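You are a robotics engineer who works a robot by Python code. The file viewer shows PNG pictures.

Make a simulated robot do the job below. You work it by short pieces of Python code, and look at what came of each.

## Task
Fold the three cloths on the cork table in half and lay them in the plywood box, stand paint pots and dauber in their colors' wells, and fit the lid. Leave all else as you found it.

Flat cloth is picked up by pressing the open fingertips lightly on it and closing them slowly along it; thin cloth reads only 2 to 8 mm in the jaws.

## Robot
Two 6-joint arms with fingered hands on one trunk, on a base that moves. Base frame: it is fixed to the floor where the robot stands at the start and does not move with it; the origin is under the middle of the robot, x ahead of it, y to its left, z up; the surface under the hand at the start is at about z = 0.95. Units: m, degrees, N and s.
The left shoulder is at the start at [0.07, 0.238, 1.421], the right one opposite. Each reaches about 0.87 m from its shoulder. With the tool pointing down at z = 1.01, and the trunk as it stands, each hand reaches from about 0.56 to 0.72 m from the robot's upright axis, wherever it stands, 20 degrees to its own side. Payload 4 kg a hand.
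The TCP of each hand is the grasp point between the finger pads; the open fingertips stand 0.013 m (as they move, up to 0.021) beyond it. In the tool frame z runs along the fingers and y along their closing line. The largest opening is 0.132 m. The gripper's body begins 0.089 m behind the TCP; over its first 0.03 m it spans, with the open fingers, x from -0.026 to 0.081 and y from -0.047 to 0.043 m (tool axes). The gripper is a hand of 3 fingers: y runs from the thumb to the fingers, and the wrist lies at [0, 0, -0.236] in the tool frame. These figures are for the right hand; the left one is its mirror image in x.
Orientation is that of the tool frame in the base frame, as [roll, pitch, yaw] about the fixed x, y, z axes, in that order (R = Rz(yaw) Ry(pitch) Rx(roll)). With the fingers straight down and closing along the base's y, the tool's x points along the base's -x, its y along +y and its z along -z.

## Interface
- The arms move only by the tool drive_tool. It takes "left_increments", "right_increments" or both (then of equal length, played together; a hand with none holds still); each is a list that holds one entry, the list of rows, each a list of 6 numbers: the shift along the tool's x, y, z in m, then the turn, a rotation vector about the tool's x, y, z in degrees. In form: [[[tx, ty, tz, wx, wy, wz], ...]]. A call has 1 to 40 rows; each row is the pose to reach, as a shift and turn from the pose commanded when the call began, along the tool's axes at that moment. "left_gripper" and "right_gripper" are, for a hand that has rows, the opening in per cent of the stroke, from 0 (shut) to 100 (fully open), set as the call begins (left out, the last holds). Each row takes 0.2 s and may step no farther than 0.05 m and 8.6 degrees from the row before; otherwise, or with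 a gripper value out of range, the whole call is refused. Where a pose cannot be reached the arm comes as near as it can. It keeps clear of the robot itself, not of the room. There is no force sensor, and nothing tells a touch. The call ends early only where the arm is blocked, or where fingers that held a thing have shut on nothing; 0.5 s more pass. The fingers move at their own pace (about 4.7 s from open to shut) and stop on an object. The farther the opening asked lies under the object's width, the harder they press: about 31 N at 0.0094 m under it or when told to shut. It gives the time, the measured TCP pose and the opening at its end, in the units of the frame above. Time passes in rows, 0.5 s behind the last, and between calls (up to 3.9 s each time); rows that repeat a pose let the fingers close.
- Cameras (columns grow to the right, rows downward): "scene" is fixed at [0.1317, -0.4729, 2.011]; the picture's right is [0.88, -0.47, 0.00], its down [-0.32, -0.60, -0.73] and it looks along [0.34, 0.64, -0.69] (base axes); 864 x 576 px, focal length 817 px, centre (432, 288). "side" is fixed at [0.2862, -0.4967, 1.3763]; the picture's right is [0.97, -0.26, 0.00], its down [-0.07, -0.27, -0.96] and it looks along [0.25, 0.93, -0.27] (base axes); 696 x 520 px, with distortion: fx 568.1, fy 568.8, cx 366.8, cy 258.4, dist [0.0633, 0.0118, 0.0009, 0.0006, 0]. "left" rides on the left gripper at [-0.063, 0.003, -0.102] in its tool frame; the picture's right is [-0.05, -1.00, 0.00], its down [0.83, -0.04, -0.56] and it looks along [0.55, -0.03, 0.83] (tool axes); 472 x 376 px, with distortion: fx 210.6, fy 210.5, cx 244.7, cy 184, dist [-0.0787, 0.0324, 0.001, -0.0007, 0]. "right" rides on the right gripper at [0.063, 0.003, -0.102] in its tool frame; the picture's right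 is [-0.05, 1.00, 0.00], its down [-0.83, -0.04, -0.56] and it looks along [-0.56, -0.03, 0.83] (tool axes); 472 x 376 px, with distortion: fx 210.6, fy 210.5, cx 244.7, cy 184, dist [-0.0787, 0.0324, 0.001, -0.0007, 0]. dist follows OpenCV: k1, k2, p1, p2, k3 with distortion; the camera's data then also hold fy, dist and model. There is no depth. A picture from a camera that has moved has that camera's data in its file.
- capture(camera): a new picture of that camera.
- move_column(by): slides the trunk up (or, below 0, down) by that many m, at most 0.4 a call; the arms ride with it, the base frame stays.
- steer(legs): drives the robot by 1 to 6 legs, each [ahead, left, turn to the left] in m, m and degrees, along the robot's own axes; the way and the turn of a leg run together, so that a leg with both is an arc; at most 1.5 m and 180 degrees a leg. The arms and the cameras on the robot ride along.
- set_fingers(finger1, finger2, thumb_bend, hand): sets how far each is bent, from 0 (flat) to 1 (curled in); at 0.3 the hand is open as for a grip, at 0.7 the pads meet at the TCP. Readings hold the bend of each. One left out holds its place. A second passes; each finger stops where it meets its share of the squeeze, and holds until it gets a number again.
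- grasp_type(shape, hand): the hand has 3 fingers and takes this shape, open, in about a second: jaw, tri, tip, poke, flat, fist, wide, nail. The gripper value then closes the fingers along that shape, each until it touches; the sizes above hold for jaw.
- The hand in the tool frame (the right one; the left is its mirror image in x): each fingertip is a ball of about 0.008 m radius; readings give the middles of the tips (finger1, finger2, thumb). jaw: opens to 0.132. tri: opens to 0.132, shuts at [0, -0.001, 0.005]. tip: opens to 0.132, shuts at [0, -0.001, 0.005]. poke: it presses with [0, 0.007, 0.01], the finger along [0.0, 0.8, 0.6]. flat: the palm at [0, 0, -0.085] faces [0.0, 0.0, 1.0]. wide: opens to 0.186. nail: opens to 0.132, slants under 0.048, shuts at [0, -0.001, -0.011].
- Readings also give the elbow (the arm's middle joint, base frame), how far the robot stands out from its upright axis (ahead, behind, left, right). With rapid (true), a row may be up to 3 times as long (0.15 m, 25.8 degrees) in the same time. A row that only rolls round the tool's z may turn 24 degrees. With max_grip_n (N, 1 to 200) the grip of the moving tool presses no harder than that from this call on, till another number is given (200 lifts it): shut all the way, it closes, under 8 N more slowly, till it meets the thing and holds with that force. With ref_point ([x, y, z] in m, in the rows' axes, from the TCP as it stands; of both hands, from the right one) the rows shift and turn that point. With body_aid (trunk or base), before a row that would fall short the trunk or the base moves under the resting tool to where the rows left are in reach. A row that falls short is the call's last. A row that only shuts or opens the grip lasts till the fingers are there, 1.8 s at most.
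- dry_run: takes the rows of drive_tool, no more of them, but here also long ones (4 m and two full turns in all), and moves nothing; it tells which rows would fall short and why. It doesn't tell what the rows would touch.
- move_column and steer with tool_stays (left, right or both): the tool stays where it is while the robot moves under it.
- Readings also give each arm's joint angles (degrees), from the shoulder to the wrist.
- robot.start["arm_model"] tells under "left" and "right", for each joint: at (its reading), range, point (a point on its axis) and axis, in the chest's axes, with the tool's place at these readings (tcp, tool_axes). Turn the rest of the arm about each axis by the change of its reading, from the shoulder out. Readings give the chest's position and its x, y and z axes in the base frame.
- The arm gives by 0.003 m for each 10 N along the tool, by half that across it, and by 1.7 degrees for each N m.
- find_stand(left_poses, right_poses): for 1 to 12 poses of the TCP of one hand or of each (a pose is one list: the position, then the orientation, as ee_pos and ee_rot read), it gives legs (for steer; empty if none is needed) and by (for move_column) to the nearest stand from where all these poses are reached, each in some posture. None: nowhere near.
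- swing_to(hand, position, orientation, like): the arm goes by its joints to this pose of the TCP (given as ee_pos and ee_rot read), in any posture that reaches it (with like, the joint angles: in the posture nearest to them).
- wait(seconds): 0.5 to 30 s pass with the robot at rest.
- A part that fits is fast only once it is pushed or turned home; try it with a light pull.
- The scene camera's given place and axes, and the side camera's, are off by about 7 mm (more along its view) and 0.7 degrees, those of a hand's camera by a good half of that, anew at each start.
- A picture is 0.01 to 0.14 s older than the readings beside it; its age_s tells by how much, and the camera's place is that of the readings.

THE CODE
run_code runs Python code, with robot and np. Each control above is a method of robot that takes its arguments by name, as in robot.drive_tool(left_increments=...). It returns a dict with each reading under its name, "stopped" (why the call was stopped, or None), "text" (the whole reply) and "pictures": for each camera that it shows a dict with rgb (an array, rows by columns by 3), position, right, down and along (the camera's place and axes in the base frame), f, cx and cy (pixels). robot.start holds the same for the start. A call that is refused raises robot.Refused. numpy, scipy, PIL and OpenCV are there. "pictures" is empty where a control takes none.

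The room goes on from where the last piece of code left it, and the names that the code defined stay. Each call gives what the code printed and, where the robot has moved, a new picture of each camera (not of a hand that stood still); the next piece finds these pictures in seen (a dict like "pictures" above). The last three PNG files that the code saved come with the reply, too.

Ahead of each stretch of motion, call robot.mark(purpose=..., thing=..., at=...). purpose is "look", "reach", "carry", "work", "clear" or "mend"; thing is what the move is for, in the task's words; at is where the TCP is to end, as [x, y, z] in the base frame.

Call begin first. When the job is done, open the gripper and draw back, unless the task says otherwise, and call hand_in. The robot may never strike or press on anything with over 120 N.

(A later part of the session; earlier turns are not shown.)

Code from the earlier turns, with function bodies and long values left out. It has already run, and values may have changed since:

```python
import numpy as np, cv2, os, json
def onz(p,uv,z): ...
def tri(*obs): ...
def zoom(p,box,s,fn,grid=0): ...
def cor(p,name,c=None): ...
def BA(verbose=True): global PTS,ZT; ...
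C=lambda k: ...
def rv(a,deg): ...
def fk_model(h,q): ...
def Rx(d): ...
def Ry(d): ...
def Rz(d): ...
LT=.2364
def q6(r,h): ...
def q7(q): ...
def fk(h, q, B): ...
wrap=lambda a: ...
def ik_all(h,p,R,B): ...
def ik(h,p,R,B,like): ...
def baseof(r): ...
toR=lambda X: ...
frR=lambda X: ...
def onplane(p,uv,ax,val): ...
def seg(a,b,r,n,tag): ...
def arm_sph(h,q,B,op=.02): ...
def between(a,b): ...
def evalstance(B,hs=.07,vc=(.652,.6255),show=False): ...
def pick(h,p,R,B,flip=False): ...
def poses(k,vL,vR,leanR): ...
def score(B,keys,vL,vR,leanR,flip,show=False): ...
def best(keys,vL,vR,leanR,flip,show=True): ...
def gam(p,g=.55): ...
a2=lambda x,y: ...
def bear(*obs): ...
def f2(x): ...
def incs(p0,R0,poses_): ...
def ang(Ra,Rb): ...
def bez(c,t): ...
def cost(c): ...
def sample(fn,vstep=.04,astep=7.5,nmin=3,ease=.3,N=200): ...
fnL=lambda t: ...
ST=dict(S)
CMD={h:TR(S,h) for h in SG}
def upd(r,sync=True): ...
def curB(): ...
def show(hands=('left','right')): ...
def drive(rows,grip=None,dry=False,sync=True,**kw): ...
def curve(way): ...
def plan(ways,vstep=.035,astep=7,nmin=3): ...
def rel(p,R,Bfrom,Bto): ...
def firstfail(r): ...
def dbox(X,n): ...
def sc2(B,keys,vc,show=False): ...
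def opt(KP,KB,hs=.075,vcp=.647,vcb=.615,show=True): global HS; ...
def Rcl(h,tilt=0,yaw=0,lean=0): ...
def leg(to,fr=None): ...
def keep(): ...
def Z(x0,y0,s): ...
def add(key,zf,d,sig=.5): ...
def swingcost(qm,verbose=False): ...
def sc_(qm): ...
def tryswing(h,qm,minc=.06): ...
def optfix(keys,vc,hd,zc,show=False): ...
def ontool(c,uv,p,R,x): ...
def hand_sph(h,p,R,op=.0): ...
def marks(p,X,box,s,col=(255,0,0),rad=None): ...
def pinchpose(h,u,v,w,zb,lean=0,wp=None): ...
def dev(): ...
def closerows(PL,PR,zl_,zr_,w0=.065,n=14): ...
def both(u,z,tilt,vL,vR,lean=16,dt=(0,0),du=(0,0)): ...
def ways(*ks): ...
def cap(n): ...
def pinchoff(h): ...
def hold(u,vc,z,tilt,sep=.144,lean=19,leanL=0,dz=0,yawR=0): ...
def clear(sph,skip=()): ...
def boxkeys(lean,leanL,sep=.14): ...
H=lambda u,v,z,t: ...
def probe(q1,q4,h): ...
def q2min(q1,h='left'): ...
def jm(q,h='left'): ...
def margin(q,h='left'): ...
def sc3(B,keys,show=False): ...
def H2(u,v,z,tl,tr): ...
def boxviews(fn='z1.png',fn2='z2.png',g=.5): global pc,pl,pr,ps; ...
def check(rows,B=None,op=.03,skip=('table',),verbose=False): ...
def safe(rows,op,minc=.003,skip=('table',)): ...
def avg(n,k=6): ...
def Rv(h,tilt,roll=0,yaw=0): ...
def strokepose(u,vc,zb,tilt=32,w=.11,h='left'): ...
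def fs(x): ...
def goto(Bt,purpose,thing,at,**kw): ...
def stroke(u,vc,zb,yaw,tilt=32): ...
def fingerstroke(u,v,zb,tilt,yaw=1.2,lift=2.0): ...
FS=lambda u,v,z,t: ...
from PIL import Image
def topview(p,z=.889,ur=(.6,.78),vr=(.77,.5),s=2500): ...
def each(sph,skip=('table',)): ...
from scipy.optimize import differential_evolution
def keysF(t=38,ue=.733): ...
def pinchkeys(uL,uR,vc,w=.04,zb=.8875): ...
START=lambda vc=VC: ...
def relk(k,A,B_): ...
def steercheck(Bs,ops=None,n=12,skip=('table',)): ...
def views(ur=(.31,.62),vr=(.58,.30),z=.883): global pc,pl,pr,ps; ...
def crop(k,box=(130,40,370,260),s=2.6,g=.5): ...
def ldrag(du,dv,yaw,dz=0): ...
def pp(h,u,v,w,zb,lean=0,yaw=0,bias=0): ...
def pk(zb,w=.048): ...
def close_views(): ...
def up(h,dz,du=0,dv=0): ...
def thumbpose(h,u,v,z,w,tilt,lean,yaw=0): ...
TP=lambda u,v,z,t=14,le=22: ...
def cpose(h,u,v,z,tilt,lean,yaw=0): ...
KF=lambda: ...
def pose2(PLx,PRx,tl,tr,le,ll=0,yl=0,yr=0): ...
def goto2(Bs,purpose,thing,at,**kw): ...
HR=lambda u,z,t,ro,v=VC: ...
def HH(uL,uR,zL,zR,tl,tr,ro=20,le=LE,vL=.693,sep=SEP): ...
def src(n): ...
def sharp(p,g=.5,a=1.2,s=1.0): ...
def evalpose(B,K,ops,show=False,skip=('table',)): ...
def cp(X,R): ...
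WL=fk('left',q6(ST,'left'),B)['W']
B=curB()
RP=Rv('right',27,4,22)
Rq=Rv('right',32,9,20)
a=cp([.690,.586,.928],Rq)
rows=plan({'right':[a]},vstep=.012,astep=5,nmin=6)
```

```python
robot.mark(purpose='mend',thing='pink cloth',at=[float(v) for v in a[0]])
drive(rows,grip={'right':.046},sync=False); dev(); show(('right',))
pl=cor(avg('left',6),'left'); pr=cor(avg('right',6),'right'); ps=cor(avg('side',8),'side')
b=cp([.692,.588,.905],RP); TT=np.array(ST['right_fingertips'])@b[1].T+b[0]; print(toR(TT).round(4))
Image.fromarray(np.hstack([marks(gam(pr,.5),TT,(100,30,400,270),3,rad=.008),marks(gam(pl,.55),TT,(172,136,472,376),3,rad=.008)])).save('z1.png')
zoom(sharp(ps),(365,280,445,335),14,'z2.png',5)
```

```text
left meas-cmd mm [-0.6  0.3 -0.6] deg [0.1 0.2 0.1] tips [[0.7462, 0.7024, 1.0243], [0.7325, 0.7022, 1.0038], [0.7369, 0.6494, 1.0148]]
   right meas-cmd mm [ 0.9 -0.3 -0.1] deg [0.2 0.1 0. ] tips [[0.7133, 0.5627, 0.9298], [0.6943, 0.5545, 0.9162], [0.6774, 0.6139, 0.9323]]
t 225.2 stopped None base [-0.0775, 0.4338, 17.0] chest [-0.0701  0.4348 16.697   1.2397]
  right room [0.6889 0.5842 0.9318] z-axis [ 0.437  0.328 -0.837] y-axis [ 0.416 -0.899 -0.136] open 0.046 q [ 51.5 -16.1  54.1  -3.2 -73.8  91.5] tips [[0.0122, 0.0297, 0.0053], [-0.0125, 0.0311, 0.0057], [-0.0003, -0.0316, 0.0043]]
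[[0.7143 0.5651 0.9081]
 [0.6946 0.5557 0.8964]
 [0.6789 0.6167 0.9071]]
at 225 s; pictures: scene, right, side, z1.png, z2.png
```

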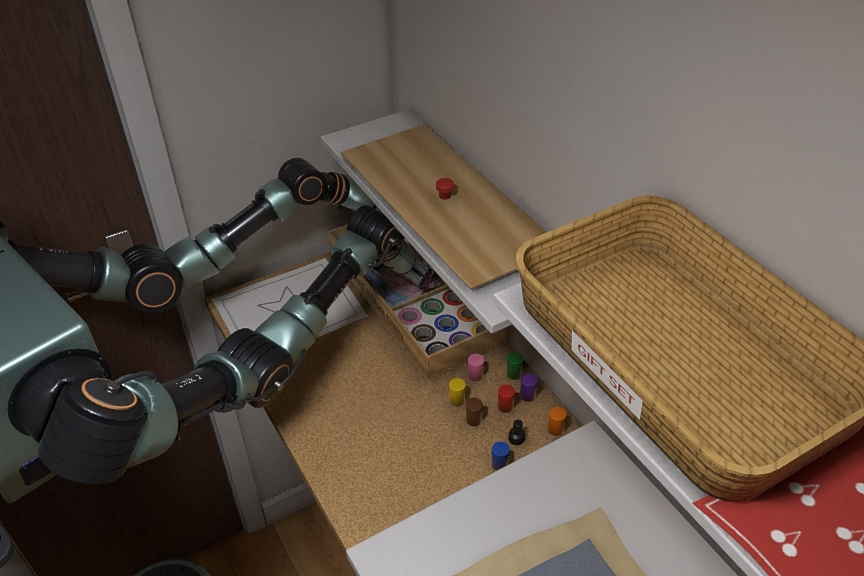

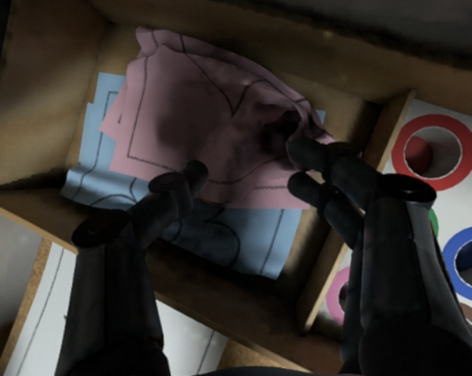

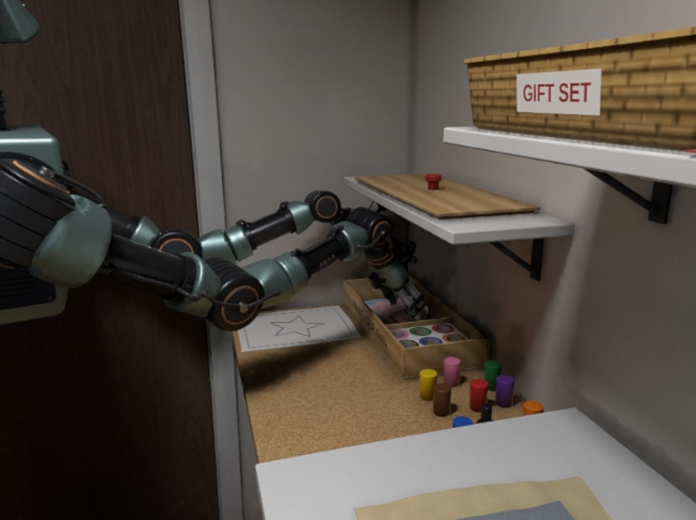

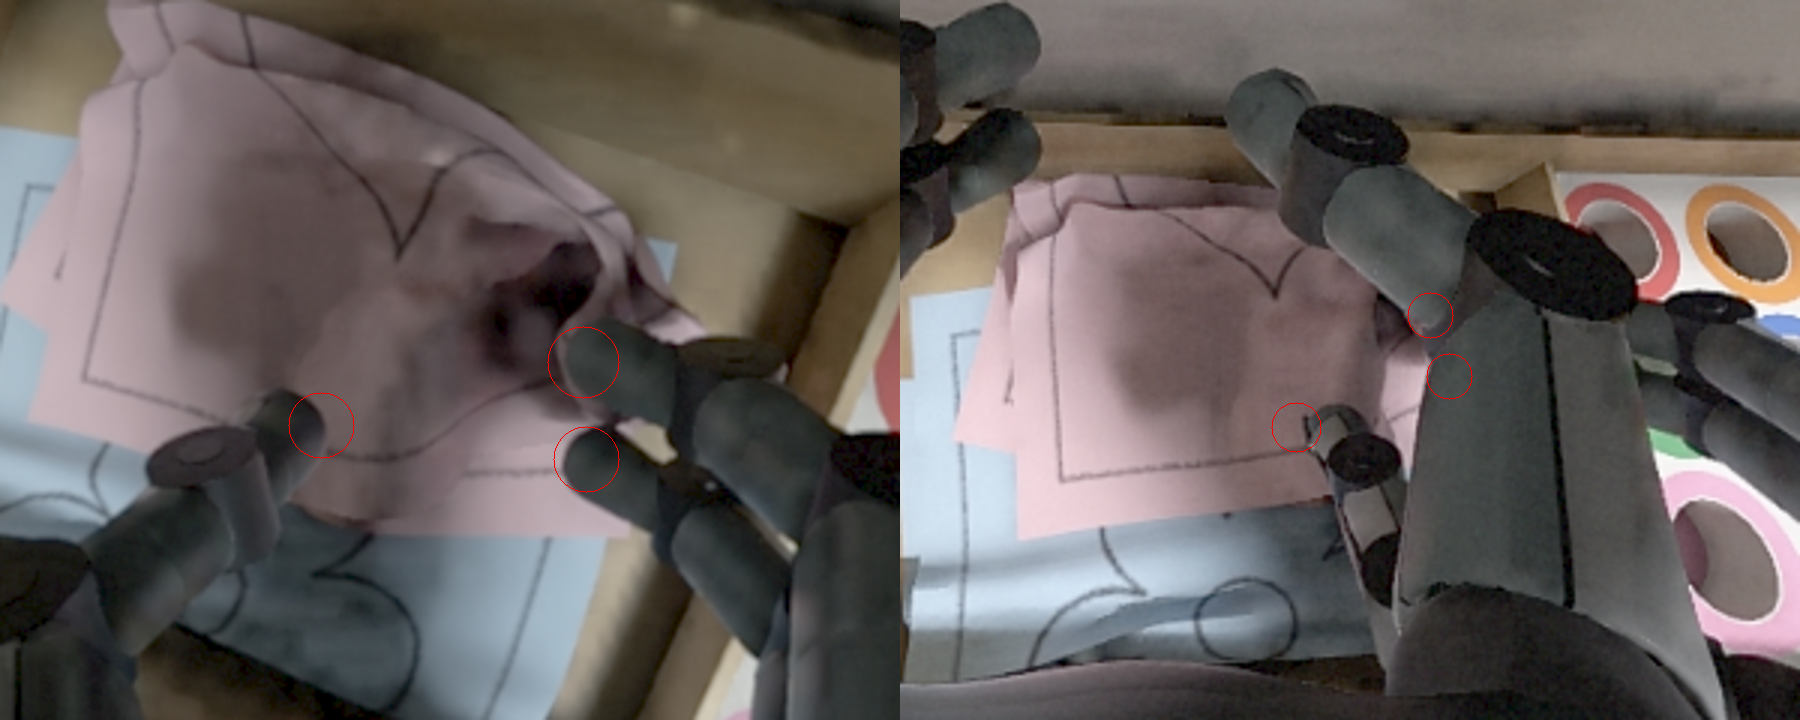

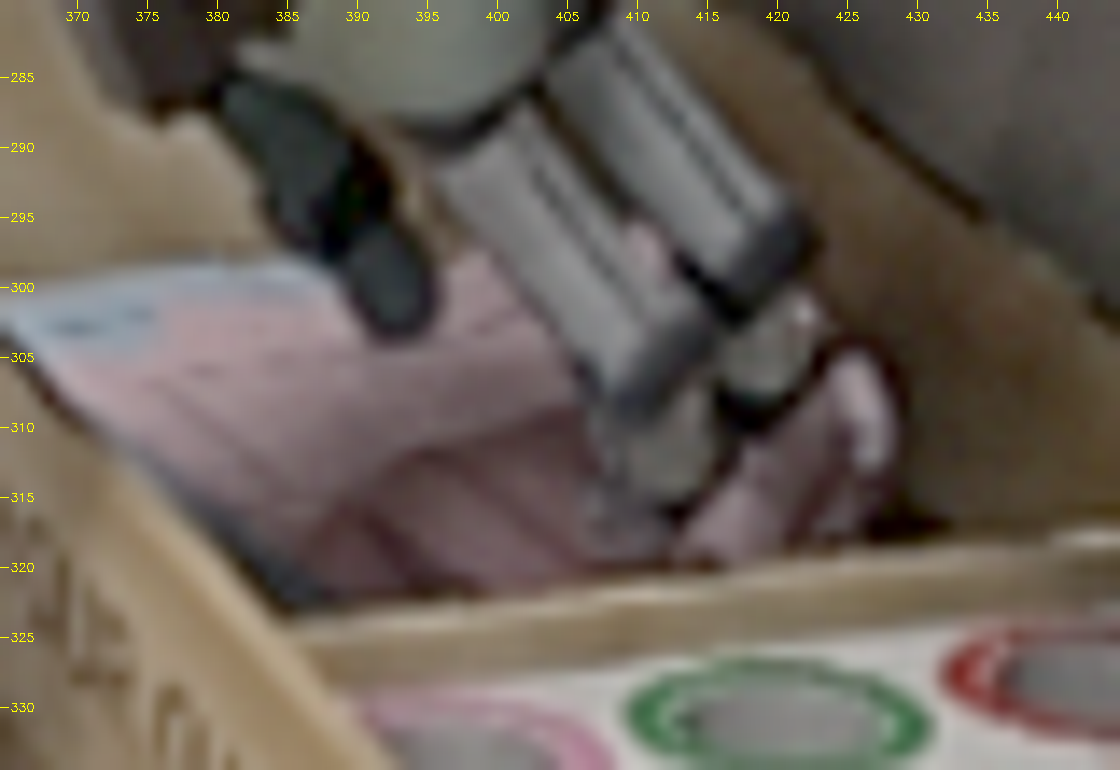

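```python
def match(p1,uv1,p2,poly):
    poly=np.array(poly,float); best=None
    for a_,b_ in zip(poly,poly[1:]):
        for t in np.linspace(0,1,30):
            uv=a_+(b_-a_)*t; X,e=tri((p1,np.array(uv1,float)),(p2,uv)); s=np.abs(e).sum()
            if best is None or s<best[0]: best=(round(s,1),toR(X).round(4),uv.round(0))
    return best
poly=[(195,172),(210,180),(222,183),(233,183),(245,176),(265,163),(285,157)]
for uv in [(395.5,311.5),(400,315.5),(405,319.5),(391,312)]: print(uv,match(ps,np.array(uv)-.5,pr,poly))
poly=[(190,190),(205,200),(220,204),(235,200),(255,189),(257,175)]
for uv in [(389.5,316),(393,320),(387,317)]: print(uv,match(ps,np.array(uv)-.5,pr,poly))
B=curB()
for tilt,roll,yaw in [(26,0,25),(26,-3,28),(26,-5,30),(28,-5,28),(28,-3,22),(27,0,20)]:
    p,R=cp([.690,.598,.905],Rv('right',tilt,roll,yaw)); q=pick('right',p,R,B)
    sp=None if q is None else arm_sph('right',q,B,.04)
    print((tilt,roll,yaw),None if q is None else (q.round(0),round(margin(q,'right'),1),each(sp),between(sp,arm_sph('left',q6(ST,'left'),B,.036))),toR(np.array([[.012,.028,.005],[-.012,.028,.005],[0,-.029,.004]])@R.T+p).round(4).tolist())
```

```text
(395.5, 311.5) (np.float64(0.0), array([0.6766, 0.6008, 0.914 ]), array([223., 183.]))
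(400, 315.5) (np.float64(0.0), array([0.6839, 0.5914, 0.9072]), array([241., 178.]))
(405, 319.5) (np.float64(0.0), array([0.6936, 0.5852, 0.899 ]), array([256., 169.]))
(391, 312) (np.float64(0.0), array([0.6747, 0.6247, 0.904 ]), array([197., 173.]))
(389.5, 316) (np.float64(0.2), array([0.6616, 0.5981, 0.9061]), array([222., 204.]))
(393, 320) (np.float64(0.0), array([0.6673, 0.5905, 0.8989]), array([236., 199.]))
(387, 317) (np.float64(0.0), array([0.6586, 0.606 , 0.901 ]), array([213., 202.]))
(26, 0, 25) (array([ 61., -19.,  33., -11., -70.,  95.]), np.float64(4.1), {'shelf': (0.0217, 'wrist'), 'bfront': (0.0284, 'finger'), 'bdiv': (0.0213, 'finger')}, (-0.0017, 'cam', 'finger')) [[0.7118, 0.5773, 0.9099], [0.6922, 0.5681, 0.8994], [0.6775, 0.6242, 0.9055]]
(26, -3, 28) (array([ 61., -19.,  33., -13., -70.,  94.]), np.float64(3.5), {'shelf': (0.0213, 'wrist'), 'bfront': (0.0258, 'finger'), 'bdiv': (0.0235, 'finger')}, (-0.0067, 'cam', 'finger')) [[0.7122, 0.5781, 0.9112], [0.6932, 0.568, 0.9007], [0.6767, 0.6238, 0.9042]]
(26, -5, 30) (array([ 61., -20.,  33., -15., -70.,  93.]), np.float64(3.1), {'shelf': (0.0214, 'wrist'), 'bfront': (0.0242, 'finger'), 'bdiv': (0.025, 'finger')}, (-0.0095, 'cam', 'finger')) [[0.7125, 0.5788, 0.9121], [0.6938, 0.568, 0.9016], [0.6763, 0.6235, 0.9033]]
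(28, -5, 28) (array([ 58., -20.,  38., -17., -70.,  94.]), np.float64(2.1), {'shelf': (0.025, 'wrist'), 'bfront': (0.0241, 'finger'), 'bdiv': (0.0241, 'finger')}, (-0.0078, 'cam', 'finger')) [[0.7116, 0.5779, 0.9124], [0.6929, 0.5679, 0.9012], [0.6772, 0.624, 0.9033]]
(28, -3, 22) (array([ 59., -21.,  36., -18., -69., 101.]), np.float64(2.0), {'shelf': (0.0241, 'wrist'), 'bfront': (0.0281, 'finger'), 'bdiv': (0.0233, 'finger')}, (-0.0051, 'cam', 'finger')) [[0.7098, 0.5758, 0.9116], [0.6902, 0.5679, 0.9003], [0.6795, 0.625, 0.9042]]
(27, 0, 20) (array([ 60., -20.,  35., -15., -70., 101.]), np.float64(3.0), {'shelf': (0.0227, 'wrist'), 'bdiv': (0.0213, 'finger')}, (-0.0007, 'cam', 'finger')) [[0.7098, 0.5754, 0.9101], [0.6897, 0.5681, 0.8992], [0.6798, 0.6252, 0.9055]]
at 225 s; pictures: none, as the robot has not moved
```

```python
RP=Rv('right',26,-3,27); b=cp([.689,.602,.9052],RP); m=cp([.689,.600,.918],Rv('right',28,0,25))
RLw=Rv('left',63,0,4); pLw=(WL+RLw[:,2]*LT,RLw)
rows=plan({'right':[m,b],'left':[(WL+Rv('left',62,0,3)[:,2]*LT,Rv('left',62,0,3)),pLw]},vstep=.01,astep=4,nmin=6)
if safe(rows,.044,minc=.003):
    robot.mark(purpose='mend',thing='pink cloth',at=[float(v) for v in b[0]])
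    drive(rows,sync=False); dev()
    pr=cor(avg('right',4),'right'); im1=marks(gam(pr,.5),[[0,0,9]],(100,30,400,270),3)
    drive({'right':[b]*9},grip={'right':0},sync=False); dev(); show(('right',))
    pr=cor(avg('right',4),'right')
    Image.fromarray(np.hstack([im1,marks(gam(pr,.5),[[0,0,9]],(100,30,400,270),3)])).save('z1.png')
```

```text
rows 6 {'left': [(0.0112, 'handle', 'elbow', 3), (2.7, 0, array([ 50., -16.,  58.,  -4., -51.,  82.]))], 'right': [(0.0118, 'shelf', 'wrist', 2), (3.0, 3, array([ 60., -20.,  37., -13., -71.,  95.]))]} between (0.0057, 'finger', 'cam', 3)
   left meas-cmd mm [ 1.4 -0.1 -0.7] deg [ 0.   0.5 -0.1] tips [[0.7543, 0.725, 1.0415], [0.7424, 0.7236, 1.02], [0.7512, 0.6715, 1.0315]]
   right meas-cmd mm [ 1.2 -0.2  1. ] deg [ 0.5 -0.1  0.2] tips [[0.7132, 0.5802, 0.9122], [0.6942, 0.569, 0.9009], [0.6761, 0.6301, 0.905]]
   left meas-cmd mm [ 1.3 -0.3 -0.9] deg [ 0.1  0.5 -0.1] tips [[0.7542, 0.7248, 1.0413], [0.7423, 0.7234, 1.0198], [0.751, 0.6713, 1.0313]]
   right meas-cmd mm [ 1.1 -0.5  0.8] deg [ 0.5 -0.1  0.2] tips [[0.701, 0.6047, 0.9101], [0.6818, 0.5938, 0.8996], [0.6869, 0.6066, 0.9066]]
t 231.6 stopped None base [-0.0775, 0.4338, 17.0] chest [-0.0701  0.4351 16.697   1.2397]
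  right room [0.6882 0.6008 0.9101] z-axis [ 0.415  0.161 -0.896] y-axis [ 0.436 -0.899  0.041] open 0.0 q [ 61.9 -19.4  32.2 -13.6 -69.2  94.9] tips [[0.0118, 0.0021, 0.0059], [-0.0126, 0.0031, 0.0056], [-0.0002, -0.0059, 0.0035]]
at 232 s; pictures: scene, right, left, side, z1.png
```

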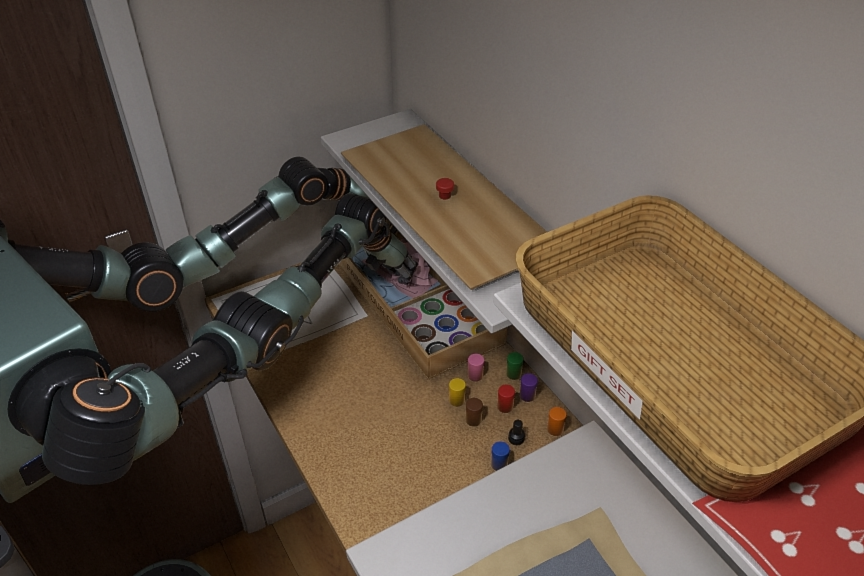

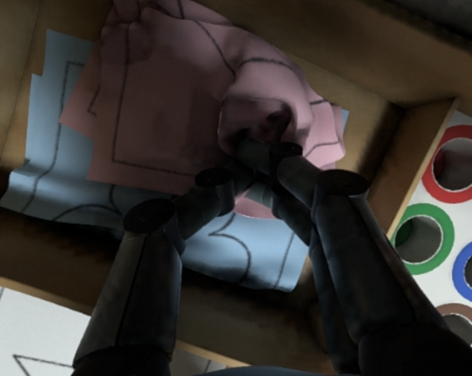

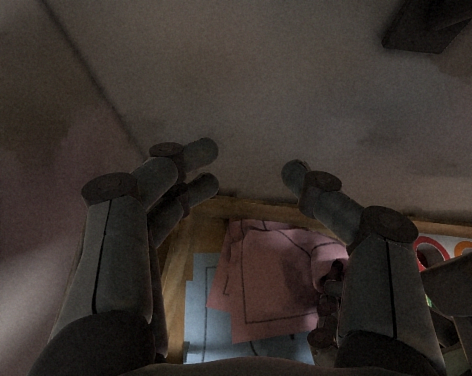

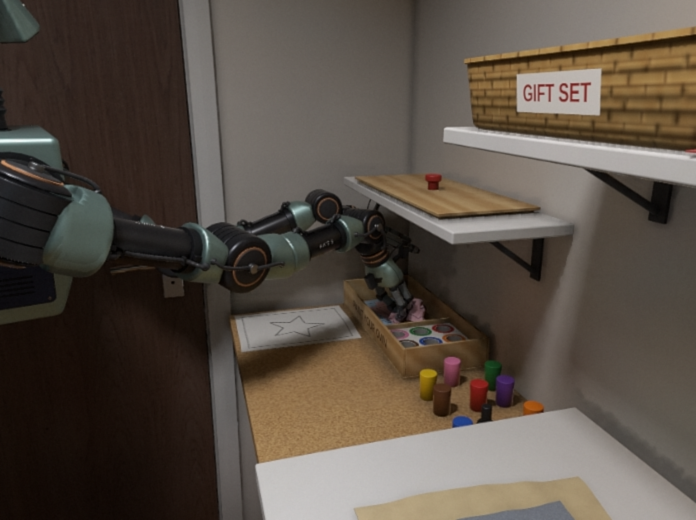

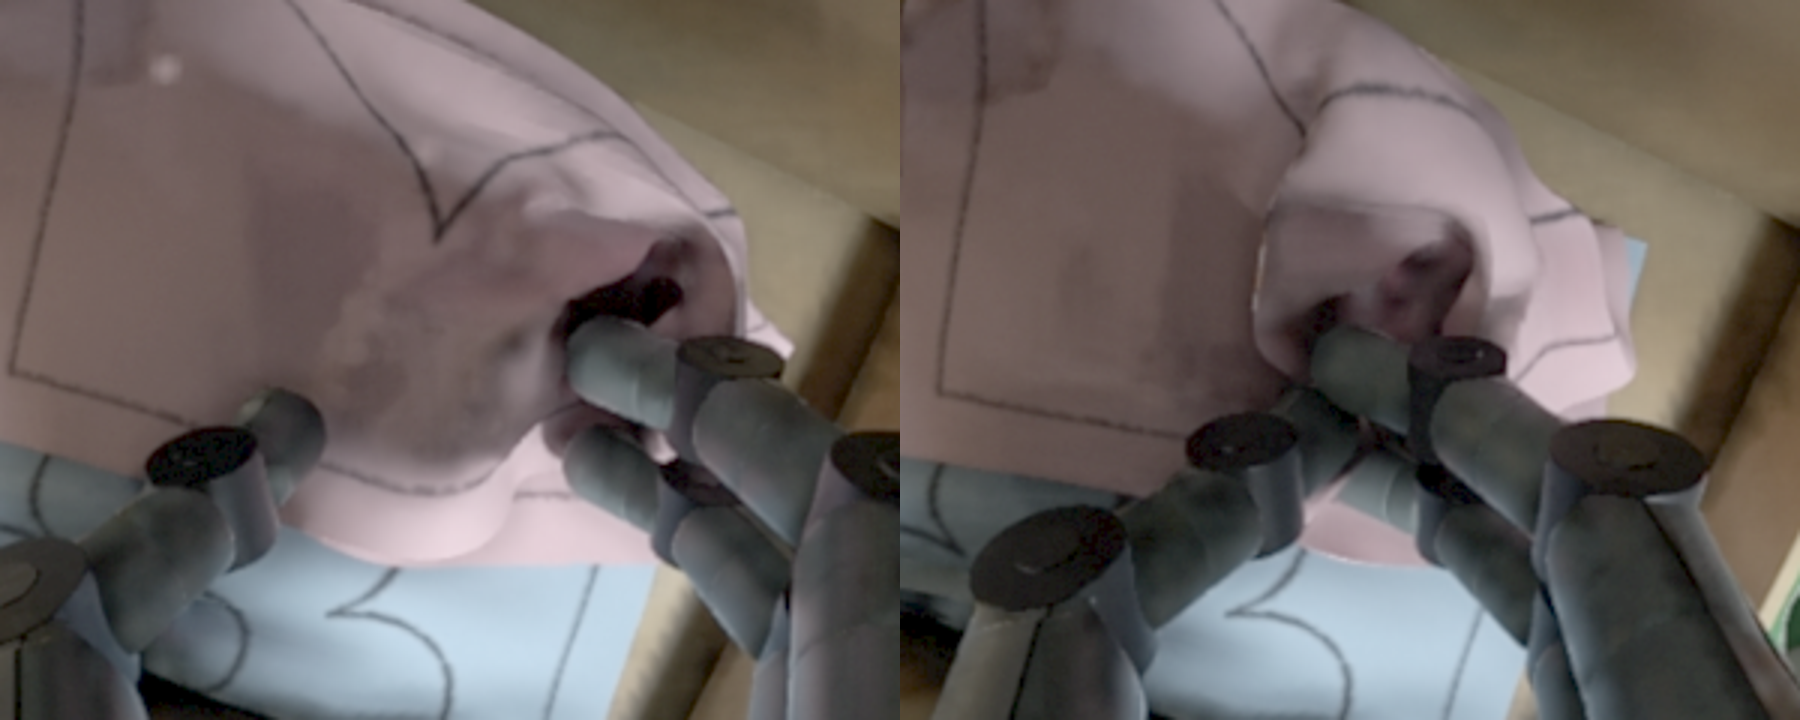

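```python
k1=cp([.688,.598,.925],Rv('right',32,3,25)); k2=cp([.685,.59,.965],Rv('right',44,12,22))
rows=plan({'right':[k1,k2]},vstep=.014,astep=5,nmin=6)
if safe(rows,.0,minc=.003):
    robot.mark(purpose='mend',thing='pink cloth',at=[float(v) for v in k2[0]])
    drive(rows,sync=False); dev(); show(('right',))
    boxviews()
```

```text
rows 8 {'right': [(0.0152, 'shelf', 'wrist', 3), (1.7, 7, array([ 42., -17.,  71.,   0., -71.,  84.]))]} between (0.0136, 'finger', 'cam', 0)
   left meas-cmd mm [ 1.3 -0.4 -0.9] deg [ 0.1  0.5 -0.1] tips [[0.7542, 0.7247, 1.0413], [0.7423, 0.7233, 1.0198], [0.751, 0.6712, 1.0313]]
   right meas-cmd mm [ 0.1 -0.6  0.5] deg [ 0.2 -0.   0. ] tips [[0.6948, 0.5914, 0.9725], [0.6788, 0.5838, 0.9555], [0.6814, 0.5939, 0.967]]
t 234.3 stopped None base [-0.0775, 0.4338, 17.0] chest [-0.0702  0.4349 16.697   1.2397]
  right room [0.6826 0.5873 0.9687] z-axis [ 0.552  0.45  -0.702] y-axis [ 0.501 -0.852 -0.152] open 0.0 q [ 42.4 -16.9  71.2   0.6 -70.8  84. ] tips [[0.0118, 0.0021, 0.0059], [-0.0126, 0.0031, 0.0056], [-0.0002, -0.0059, 0.0035]]
at 235 s; pictures: scene, right, side, z1.png, z2.png
```

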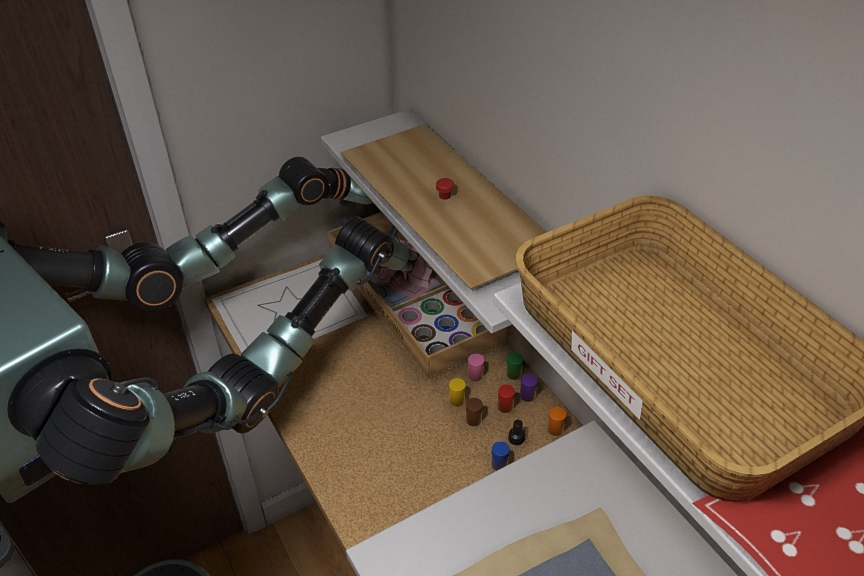

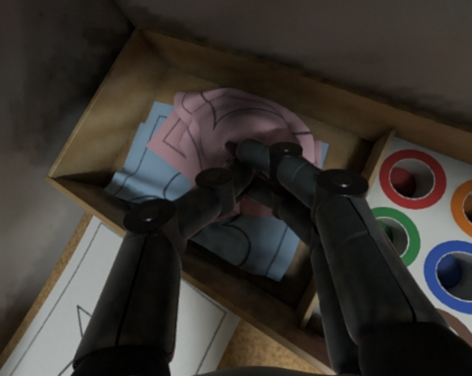

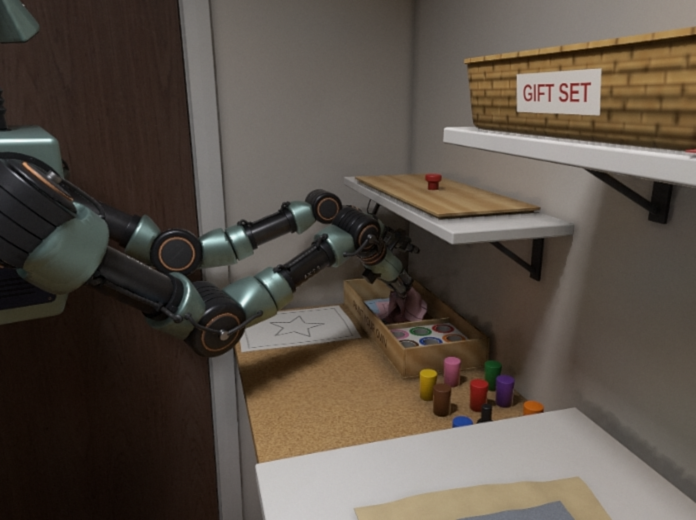

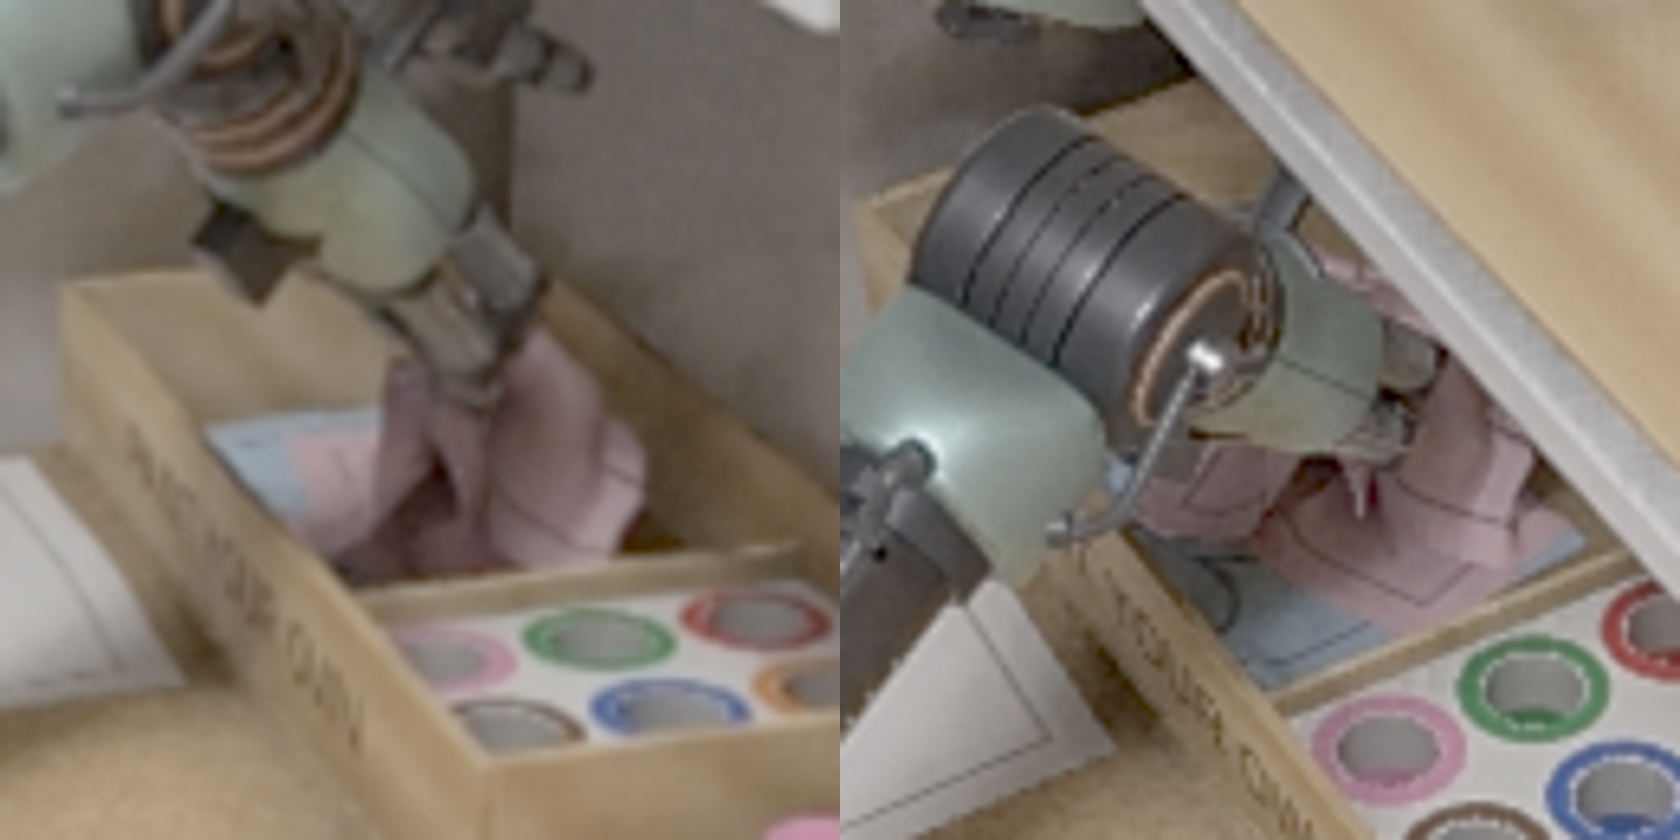

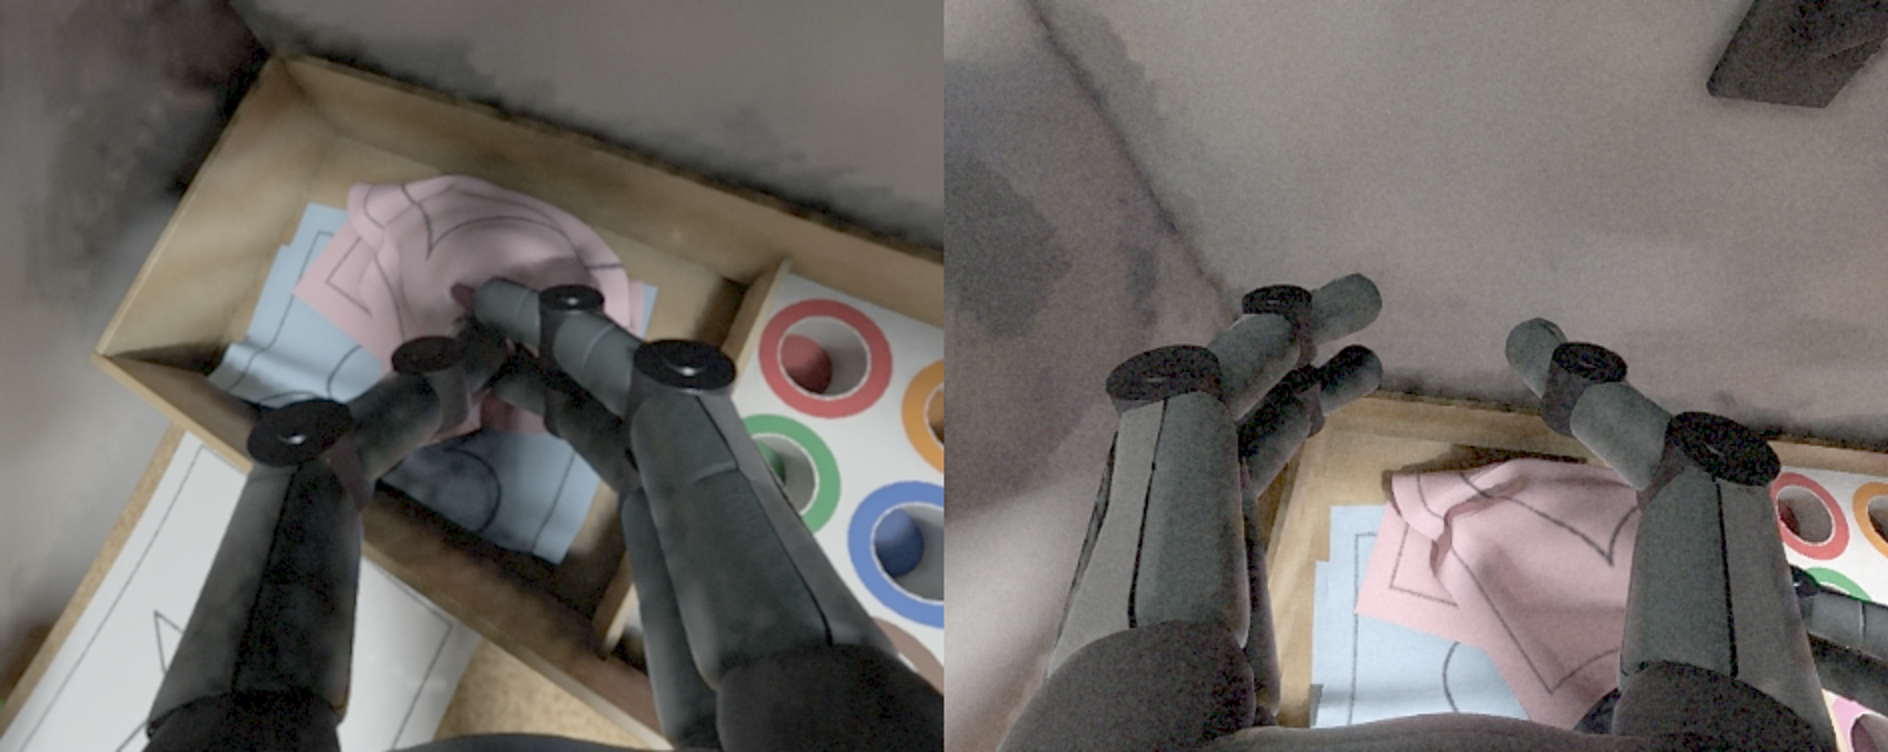

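```python
def Rroll(R,a): return R@Rz(a)
def airkeys(x):
    u,v,yl,yr,zP=x[4:9]
    K1={'right':cp([u,v,zP],Rv('right',58,10,yr)),'left':cp([u-.02,v+.02,zP-.115],Rv('left',85,0,yl))}
    K2={'left':cp([u,v+.02,zP+.05],Rcl('left',75,yl,0)),'right':cp([u-.01,v-.01,zP-.14],Rv('right',85,0,yr))}
    K3={'left':cp([u,v+.085,zP-.03],Rcl('left',75,0,-12)),'right':cp([u,v-.085,zP-.03],Rcl('right',75,0,20))}
    return K1,K2,K3
def f(x): return -min(evalpose(x[:4],K,{'left':.05,'right':.02}) for K in airkeys(x))+20*np.hypot(x[0]+.07,x[1]-.435)+.05*abs(x[2]-16.7)+10*abs(x[3]-1.24)
r_=differential_evolution(f,[(-.26,-.1),(.36,.45),(0,20),(1.2,1.45),(.50,.535),(.42,.62),(-35,-5),(15,42),(1.17,1.2)],seed=2,maxiter=30,popsize=10,tol=1e-3,polish=False)
xA=r_.x; print(xA.round(3),-r_.fun)
for K in airkeys(xA): print(evalpose(xA[:4],K,{'left':.05,'right':.02},True))
```

```text
[ -0.256   0.384  15.631   1.203   0.533   0.525 -32.834  41.739   1.197] 11.125119556068942
   right [0.531 0.522 1.199] [ 70.  -7.  64.  28. -83.  71.] 23.0 {'shelf': (0.0286, 'finger')}
   left [0.509 0.548 1.082] [ 43. -12.  73.  50. -51.  39.] 16.2 {}
   between (0.0851, 'cam', 'finger')
16.172767502513793
   left [0.53  0.548 1.248] [ 69. -12.  63.  35. -67. -30.] 22.3 {}
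   right [0.52  0.512 1.057] [ 33. -10.  85.  33. -42.  53.] 17.7 {}
   between (0.1235, 'finger', 'cam')
17.723549934602012
   left [0.529 0.611 1.168] [ 53. -15.  78.  13. -59. -15.] 15.4 {}
   right [0.529 0.439 1.168] [ 44. -14.  97.  -5. -65.  -2.] 16.3 {}
   between (0.0676, 'cam', 'cam')
15.410359578384071
at 235 s; pictures: none, as the robot has not moved
```

```python
pc=cap('scene'); print([toR(onz(pc,np.array(uv),z)).round(2) for uv in[(170,570),(0,545)] for z in(0,.3)])
B=curB(); BA_=B.copy(); BA_[:2]-=.17*np.array([np.cos(np.radians(B[2])),np.sin(np.radians(B[2]))]); print(BA_)
for K in airkeys(np.r_[BA_,.53,.53,-30,38,1.19]): print(evalpose(BA_,K,{'left':.05,'right':.02},True))
for X,t,ro,y in [((.665,.575,1.05),62,12,28),((.64,.565,1.08),65,12,32),((.625,.56,1.10),65,12,35),((.63,.56,1.10),60,15,30),((.62,.55,1.11),65,12,35)]:
    print(X,evalpose(B,{'right':cp(X,Rv('right',t,ro,y)),'left':CMD['left']},{'left':.036,'right':0},True))
```

```text
[array([0.07, 0.79, 0.  ]), array([0.07, 0.6 , 0.3 ]), array([-0.31,  1.09,  0.  ]), array([-0.24,  0.86,  0.3 ])]
[-0.233   0.3861 16.697   1.2397]
   right [0.527 0.527 1.192] [ 59.  -9.  79.  21. -85.  75.] 30.3 {}
   left [0.506 0.552 1.075] [ 34. -14.  79.  48. -49.  37.] 3.1 {}
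   between (0.082, 'cam', 'finger')
3.1366896080598785
   left [0.526 0.552 1.241] [ 59. -15.  75.  30. -69. -29.] 17.6 {}
   right [0.516 0.517 1.05 ] [ 24. -13.  90.  28. -37.  53.] -0.6 {}
   between (0.12, 'finger', 'cam')
-0.5810351456040816
   left [0.526 0.616 1.161] [ 45. -16.  85.  14. -59. -19.] 5.2 {}
   right [0.526 0.443 1.161] [ 35. -16. 104.  -7. -63.  -4.] 1.5 {}
   between (0.0676, 'cam', 'cam')
1.4790889043646178
   right [0.662 0.572 1.052] [ 34. -16.  92.  10. -68.  72.] -1.3 {'shelf': (0.0052, 'cam')}
   left [0.744 0.698 1.034] [ 50. -16.  58.  -9. -46.  88.] 8.2 {'shelf': (0.0233, 'cam'), 'back': (0.0176, 'tip'), 'wall': (0.0288, 'finger'), 'handle': (0.0112, 'elbow'), 'br2': (0.0279, 'cam')}
   between (0.0559, 'palm', 'finger')
(0.665, 0.575, 1.05) -1.260024657323644
   right [0.637 0.562 1.082] [ 32. -15. 100.  15. -73.  69.] 0.5 {'shelf': (-0.02, 'cam')}
   left [0.744 0.698 1.034] [ 50. -16.  58.  -9. -46.  88.] 8.2 {'shelf': (0.0233, 'cam'), 'back': (0.0176, 'tip'), 'wall': (0.0288, 'finger'), 'handle': (0.0112, 'elbow'), 'br2': (0.0279, 'cam')}
   between (0.0631, 'palm', 'tip')
(0.64, 0.565, 1.08) -8.0
   right [0.622 0.557 1.102] [ 33. -14. 103.  18. -78.  69.] 5.2 {'shelf': (-0.0106, 'cam')}
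   left [0.744 0.698 1.034] [ 50. -16.  58.  -9. -46.  88.] 8.2 {'shelf': (0.0233, 'cam'), 'back': (0.0176, 'tip'), 'wall': (0.0288, 'finger'), 'handle': (0.0112, 'elbow'), 'br2': (0.0279, 'cam')}
   between (0.0657, 'wrist', 'finger')
(0.625, 0.56, 1.1) -4.24
   right [0.627 0.557 1.102] [ 36. -15. 101.  15. -83.  74.] 6.1 {'shelf': (-0.02, 'cam')}
   left [0.744 0.698 1.034] [ 50. -16.  58.  -9. -46.  88.] 8.2 {'shelf': (0.0233, 'cam'), 'back': (0.0176, 'tip'), 'wall': (0.0288, 'finger'), 'handle': (0.0112, 'elbow'), 'br2': (0.0279, 'cam')}
   between (0.0639, 'wrist', 'finger')
(0.63, 0.56, 1.1) -8.0
   right [0.617 0.547 1.112] [ 33. -13. 106.  19. -81.  70.] 9.1 {'shelf': (-0.0056, 'cam')}
   left [0.744 0.698 1.034] [ 50. -16.  58.  -9. -46.  88.] 8.2 {'shelf': (0.0233, 'cam'), 'back': (0.0176, 'tip'), 'wall': (0.0288, 'finger'), 'handle': (0.0112, 'elbow'), 'br2': (0.0279, 'cam')}
   between (0.0735, 'wrist', 'finger')
(0.62, 0.55, 1.11) -2.2399999999999998
at 237 s; pictures: none, as the robot has not moved
```

```python
k=cp([.668,.568,1.036],Rv('right',56,15,28))
rows=plan({'right':[k]},vstep=.025,astep=6)
BA_=curB(); BA_[:2]-=.185*np.array([np.cos(np.radians(BA_[2])),np.sin(np.radians(BA_[2]))])
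if safe(rows,.0,minc=.006):
    robot.mark(purpose='mend',thing='pink cloth',at=[float(v) for v in k[0]])
    drive(rows)
    if steercheck([BA_])>.004:
        at=rel(*CMD['right'],curB(),BA_)[0]
        goto(BA_,'mend','pink cloth',at); show()
```

```text
rows 5 {'right': [(0.0137, 'shelf', 'cam', 4), (1.7, 0, array([ 42., -17.,  73.,   1., -71.,  83.]))]} between (0.0619, 'palm', 'finger', 1)
  steer {'left': (0.0125, 'handle', 'elbow', np.float64(0.0)), 'right': (0.0104, 'shelf', 'cam', np.float64(0.0))}
leg [-0.18484330911322183, 0.001140205410086131, 0.0]
t 241.2 stopped None base [-0.253, 0.3827, 16.9] chest [-0.247   0.3823 16.9363  1.2397]
  left room [0.5663 0.6565 1.0322] z-axis [ 0.886  0.064 -0.459] y-axis [-0.071  0.997  0.002] open 0.0361 q [ 51.1 -16.2  56.8  -9.3 -45.8  88.4] tips [[-0.012, 0.0263, 0.0053], [0.0126, 0.0257, 0.0046], [0.0, -0.0269, 0.0039]]
  right room [0.4863 0.5227 1.0385] z-axis [ 0.581  0.61  -0.538] y-axis [ 0.649 -0.746 -0.145] open 0.0 q [ 37.4 -12.6  87.8  14.9 -73.8  73.6] tips [[0.0118, 0.0014, 0.0052], [-0.0126, 0.0031, 0.0056], [-0.0002, -0.0059, 0.0035]]
at 241 s; pictures: scene, right, left, side
```

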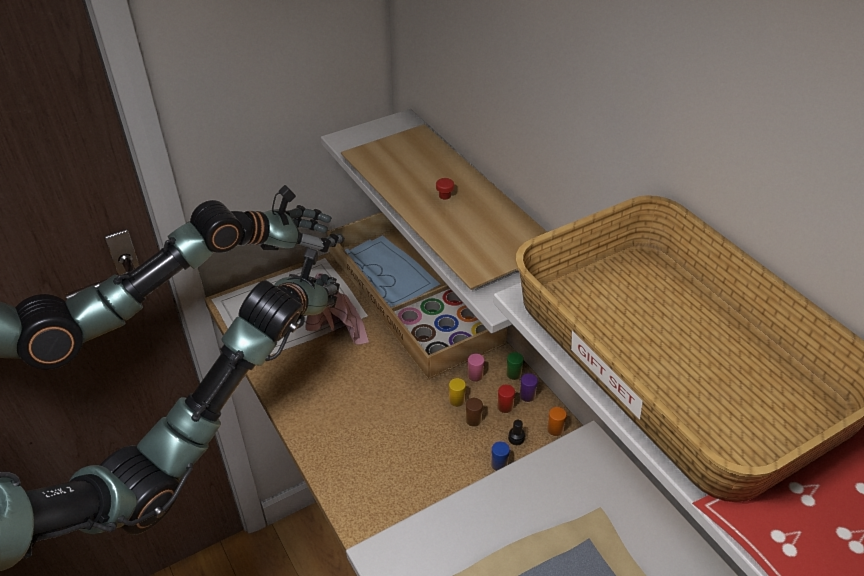

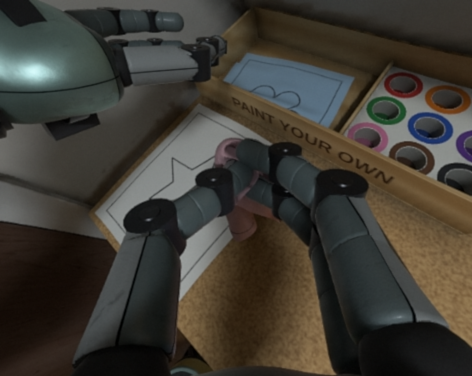

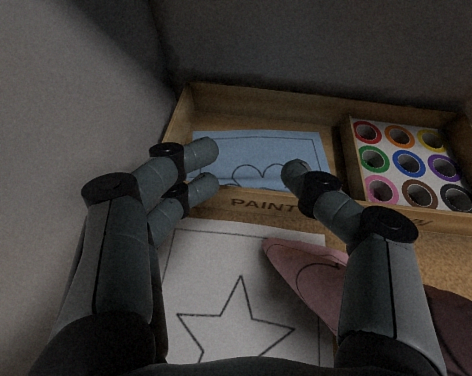

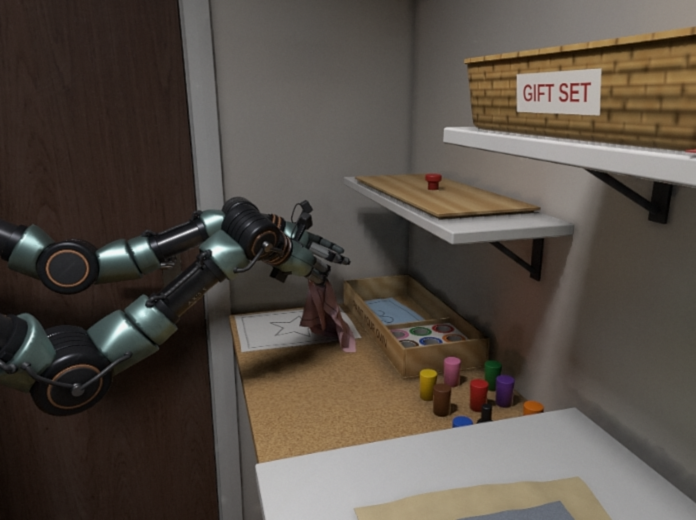

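```python
kR=cp([.525,.53,1.20],Rv('right',58,12,36)); kL=cp([.47,.61,1.085],Rv('left',82,0,-22))
mL=cp([.525,.645,1.05],Rv('left',72,0,-8)); mR=cp([.497,.52,1.11],Rv('right',57,14,31))
rows=plan({'right':[mR,kR],'left':[mL,kL]},vstep=.025,astep=6)
ok=safe(rows,.04,minc=.006); check(rows,op=.04,verbose=True)
```

```text
rows 10 {'left': [(0.0311, 'frame', 'wrist', 7), (2.7, 2, array([ 43., -15.,  69.,   3., -47.,  76.]))], 'right': [(0.0307, 'shelf', 'tip', 9), (4.8, 0, array([ 38., -13.,  88.,  15., -74.,  74.]))]} between (0.0466, 'finger', 'tip', 2)
    0 left [0.563 0.656 1.033] [ 50. -16.  59.  -8. -46.  87.] (0.0609, 'handle', 'elbow')
    0 right [0.486 0.522 1.043] [ 38. -13.  88.  15. -74.  74.] (0.1164, 'shelf', 'cam')
    1 left [0.555 0.655 1.036] [ 47. -15.  63.  -4. -46.  82.] (0.062, 'handle', 'elbow')
    1 right [0.487 0.52  1.056] [ 39. -12.  89.  15. -76.  74.] (0.1138, 'shelf', 'cam')
    2 left [0.543 0.653 1.041] [ 43. -15.  69.   3. -47.  76.] (0.0568, 'handle', 'fore')
    2 right [0.489 0.518 1.076] [ 41. -12.  89.  16. -78.  75.] (0.1056, 'shelf', 'finger')
    3 left [0.529 0.648 1.047] [ 40. -14.  74.  10. -47.  70.] (0.0496, 'handle', 'fore')
    3 right [0.492 0.517 1.099] [ 44. -11.  88.  17. -80.  75.] (0.0888, 'shelf', 'finger')
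    4 left [0.515 0.643 1.054] [ 37. -13.  79.  17. -48.  64.] (0.0419, 'frame', 'wrist')
    4 right [0.496 0.517 1.122] [ 47. -10.  87.  18. -82.  76.] (0.0743, 'shelf', 'finger')
    5 left [0.501 0.636 1.062] [ 35. -12.  83.  23. -49.  59.] (0.0353, 'frame', 'wrist')
    5 right [0.502 0.518 1.145] [ 51. -10.  85.  19. -83.  76.] (0.059, 'shelf', 'finger')
    6 left [0.487 0.628 1.071] [ 33. -11.  86.  29. -50.  55.] (0.0317, 'frame', 'wrist')
    6 right [0.509 0.521 1.167] [ 54.  -9.  82.  20. -84.  76.] (0.0457, 'shelf', 'tip')
    7 left [0.476 0.62  1.079] [ 31. -10.  89.  34. -51.  52.] (0.0311, 'frame', 'wrist')
    7 right [0.516 0.524 1.186] [ 58.  -9.  79.  21. -84.  76.] (0.0374, 'shelf', 'tip')
    8 left [0.469 0.614 1.084] [ 31. -10.  90.  37. -52.  50.] (0.0316, 'frame', 'wrist')
    8 right [0.521 0.526 1.198] [ 60.  -8.  77.  21. -84.  76.] (0.0327, 'shelf', 'tip')
    9 left [0.466 0.612 1.086] [ 30. -10.  91.  38. -52.  50.] (0.0318, 'handle', 'fore')
    9 right [0.522 0.527 1.202] [ 61.  -8.  76.  22. -84.  76.] (0.0307, 'shelf', 'tip')
  rows 10 {'left': [(0.0311, 'frame', 'wrist', 7), (2.7, 2, array([ 43., -15.,  69.,   3., -47.,  76.]))], 'right': [(0.0307, 'shelf', 'tip', 9), (4.8, 0, array([ 38., -13.,  88.,  15., -74.,  74.]))]} between (0.0466, 'finger', 'tip', 2)
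at 242 s; pictures: scene, side
```

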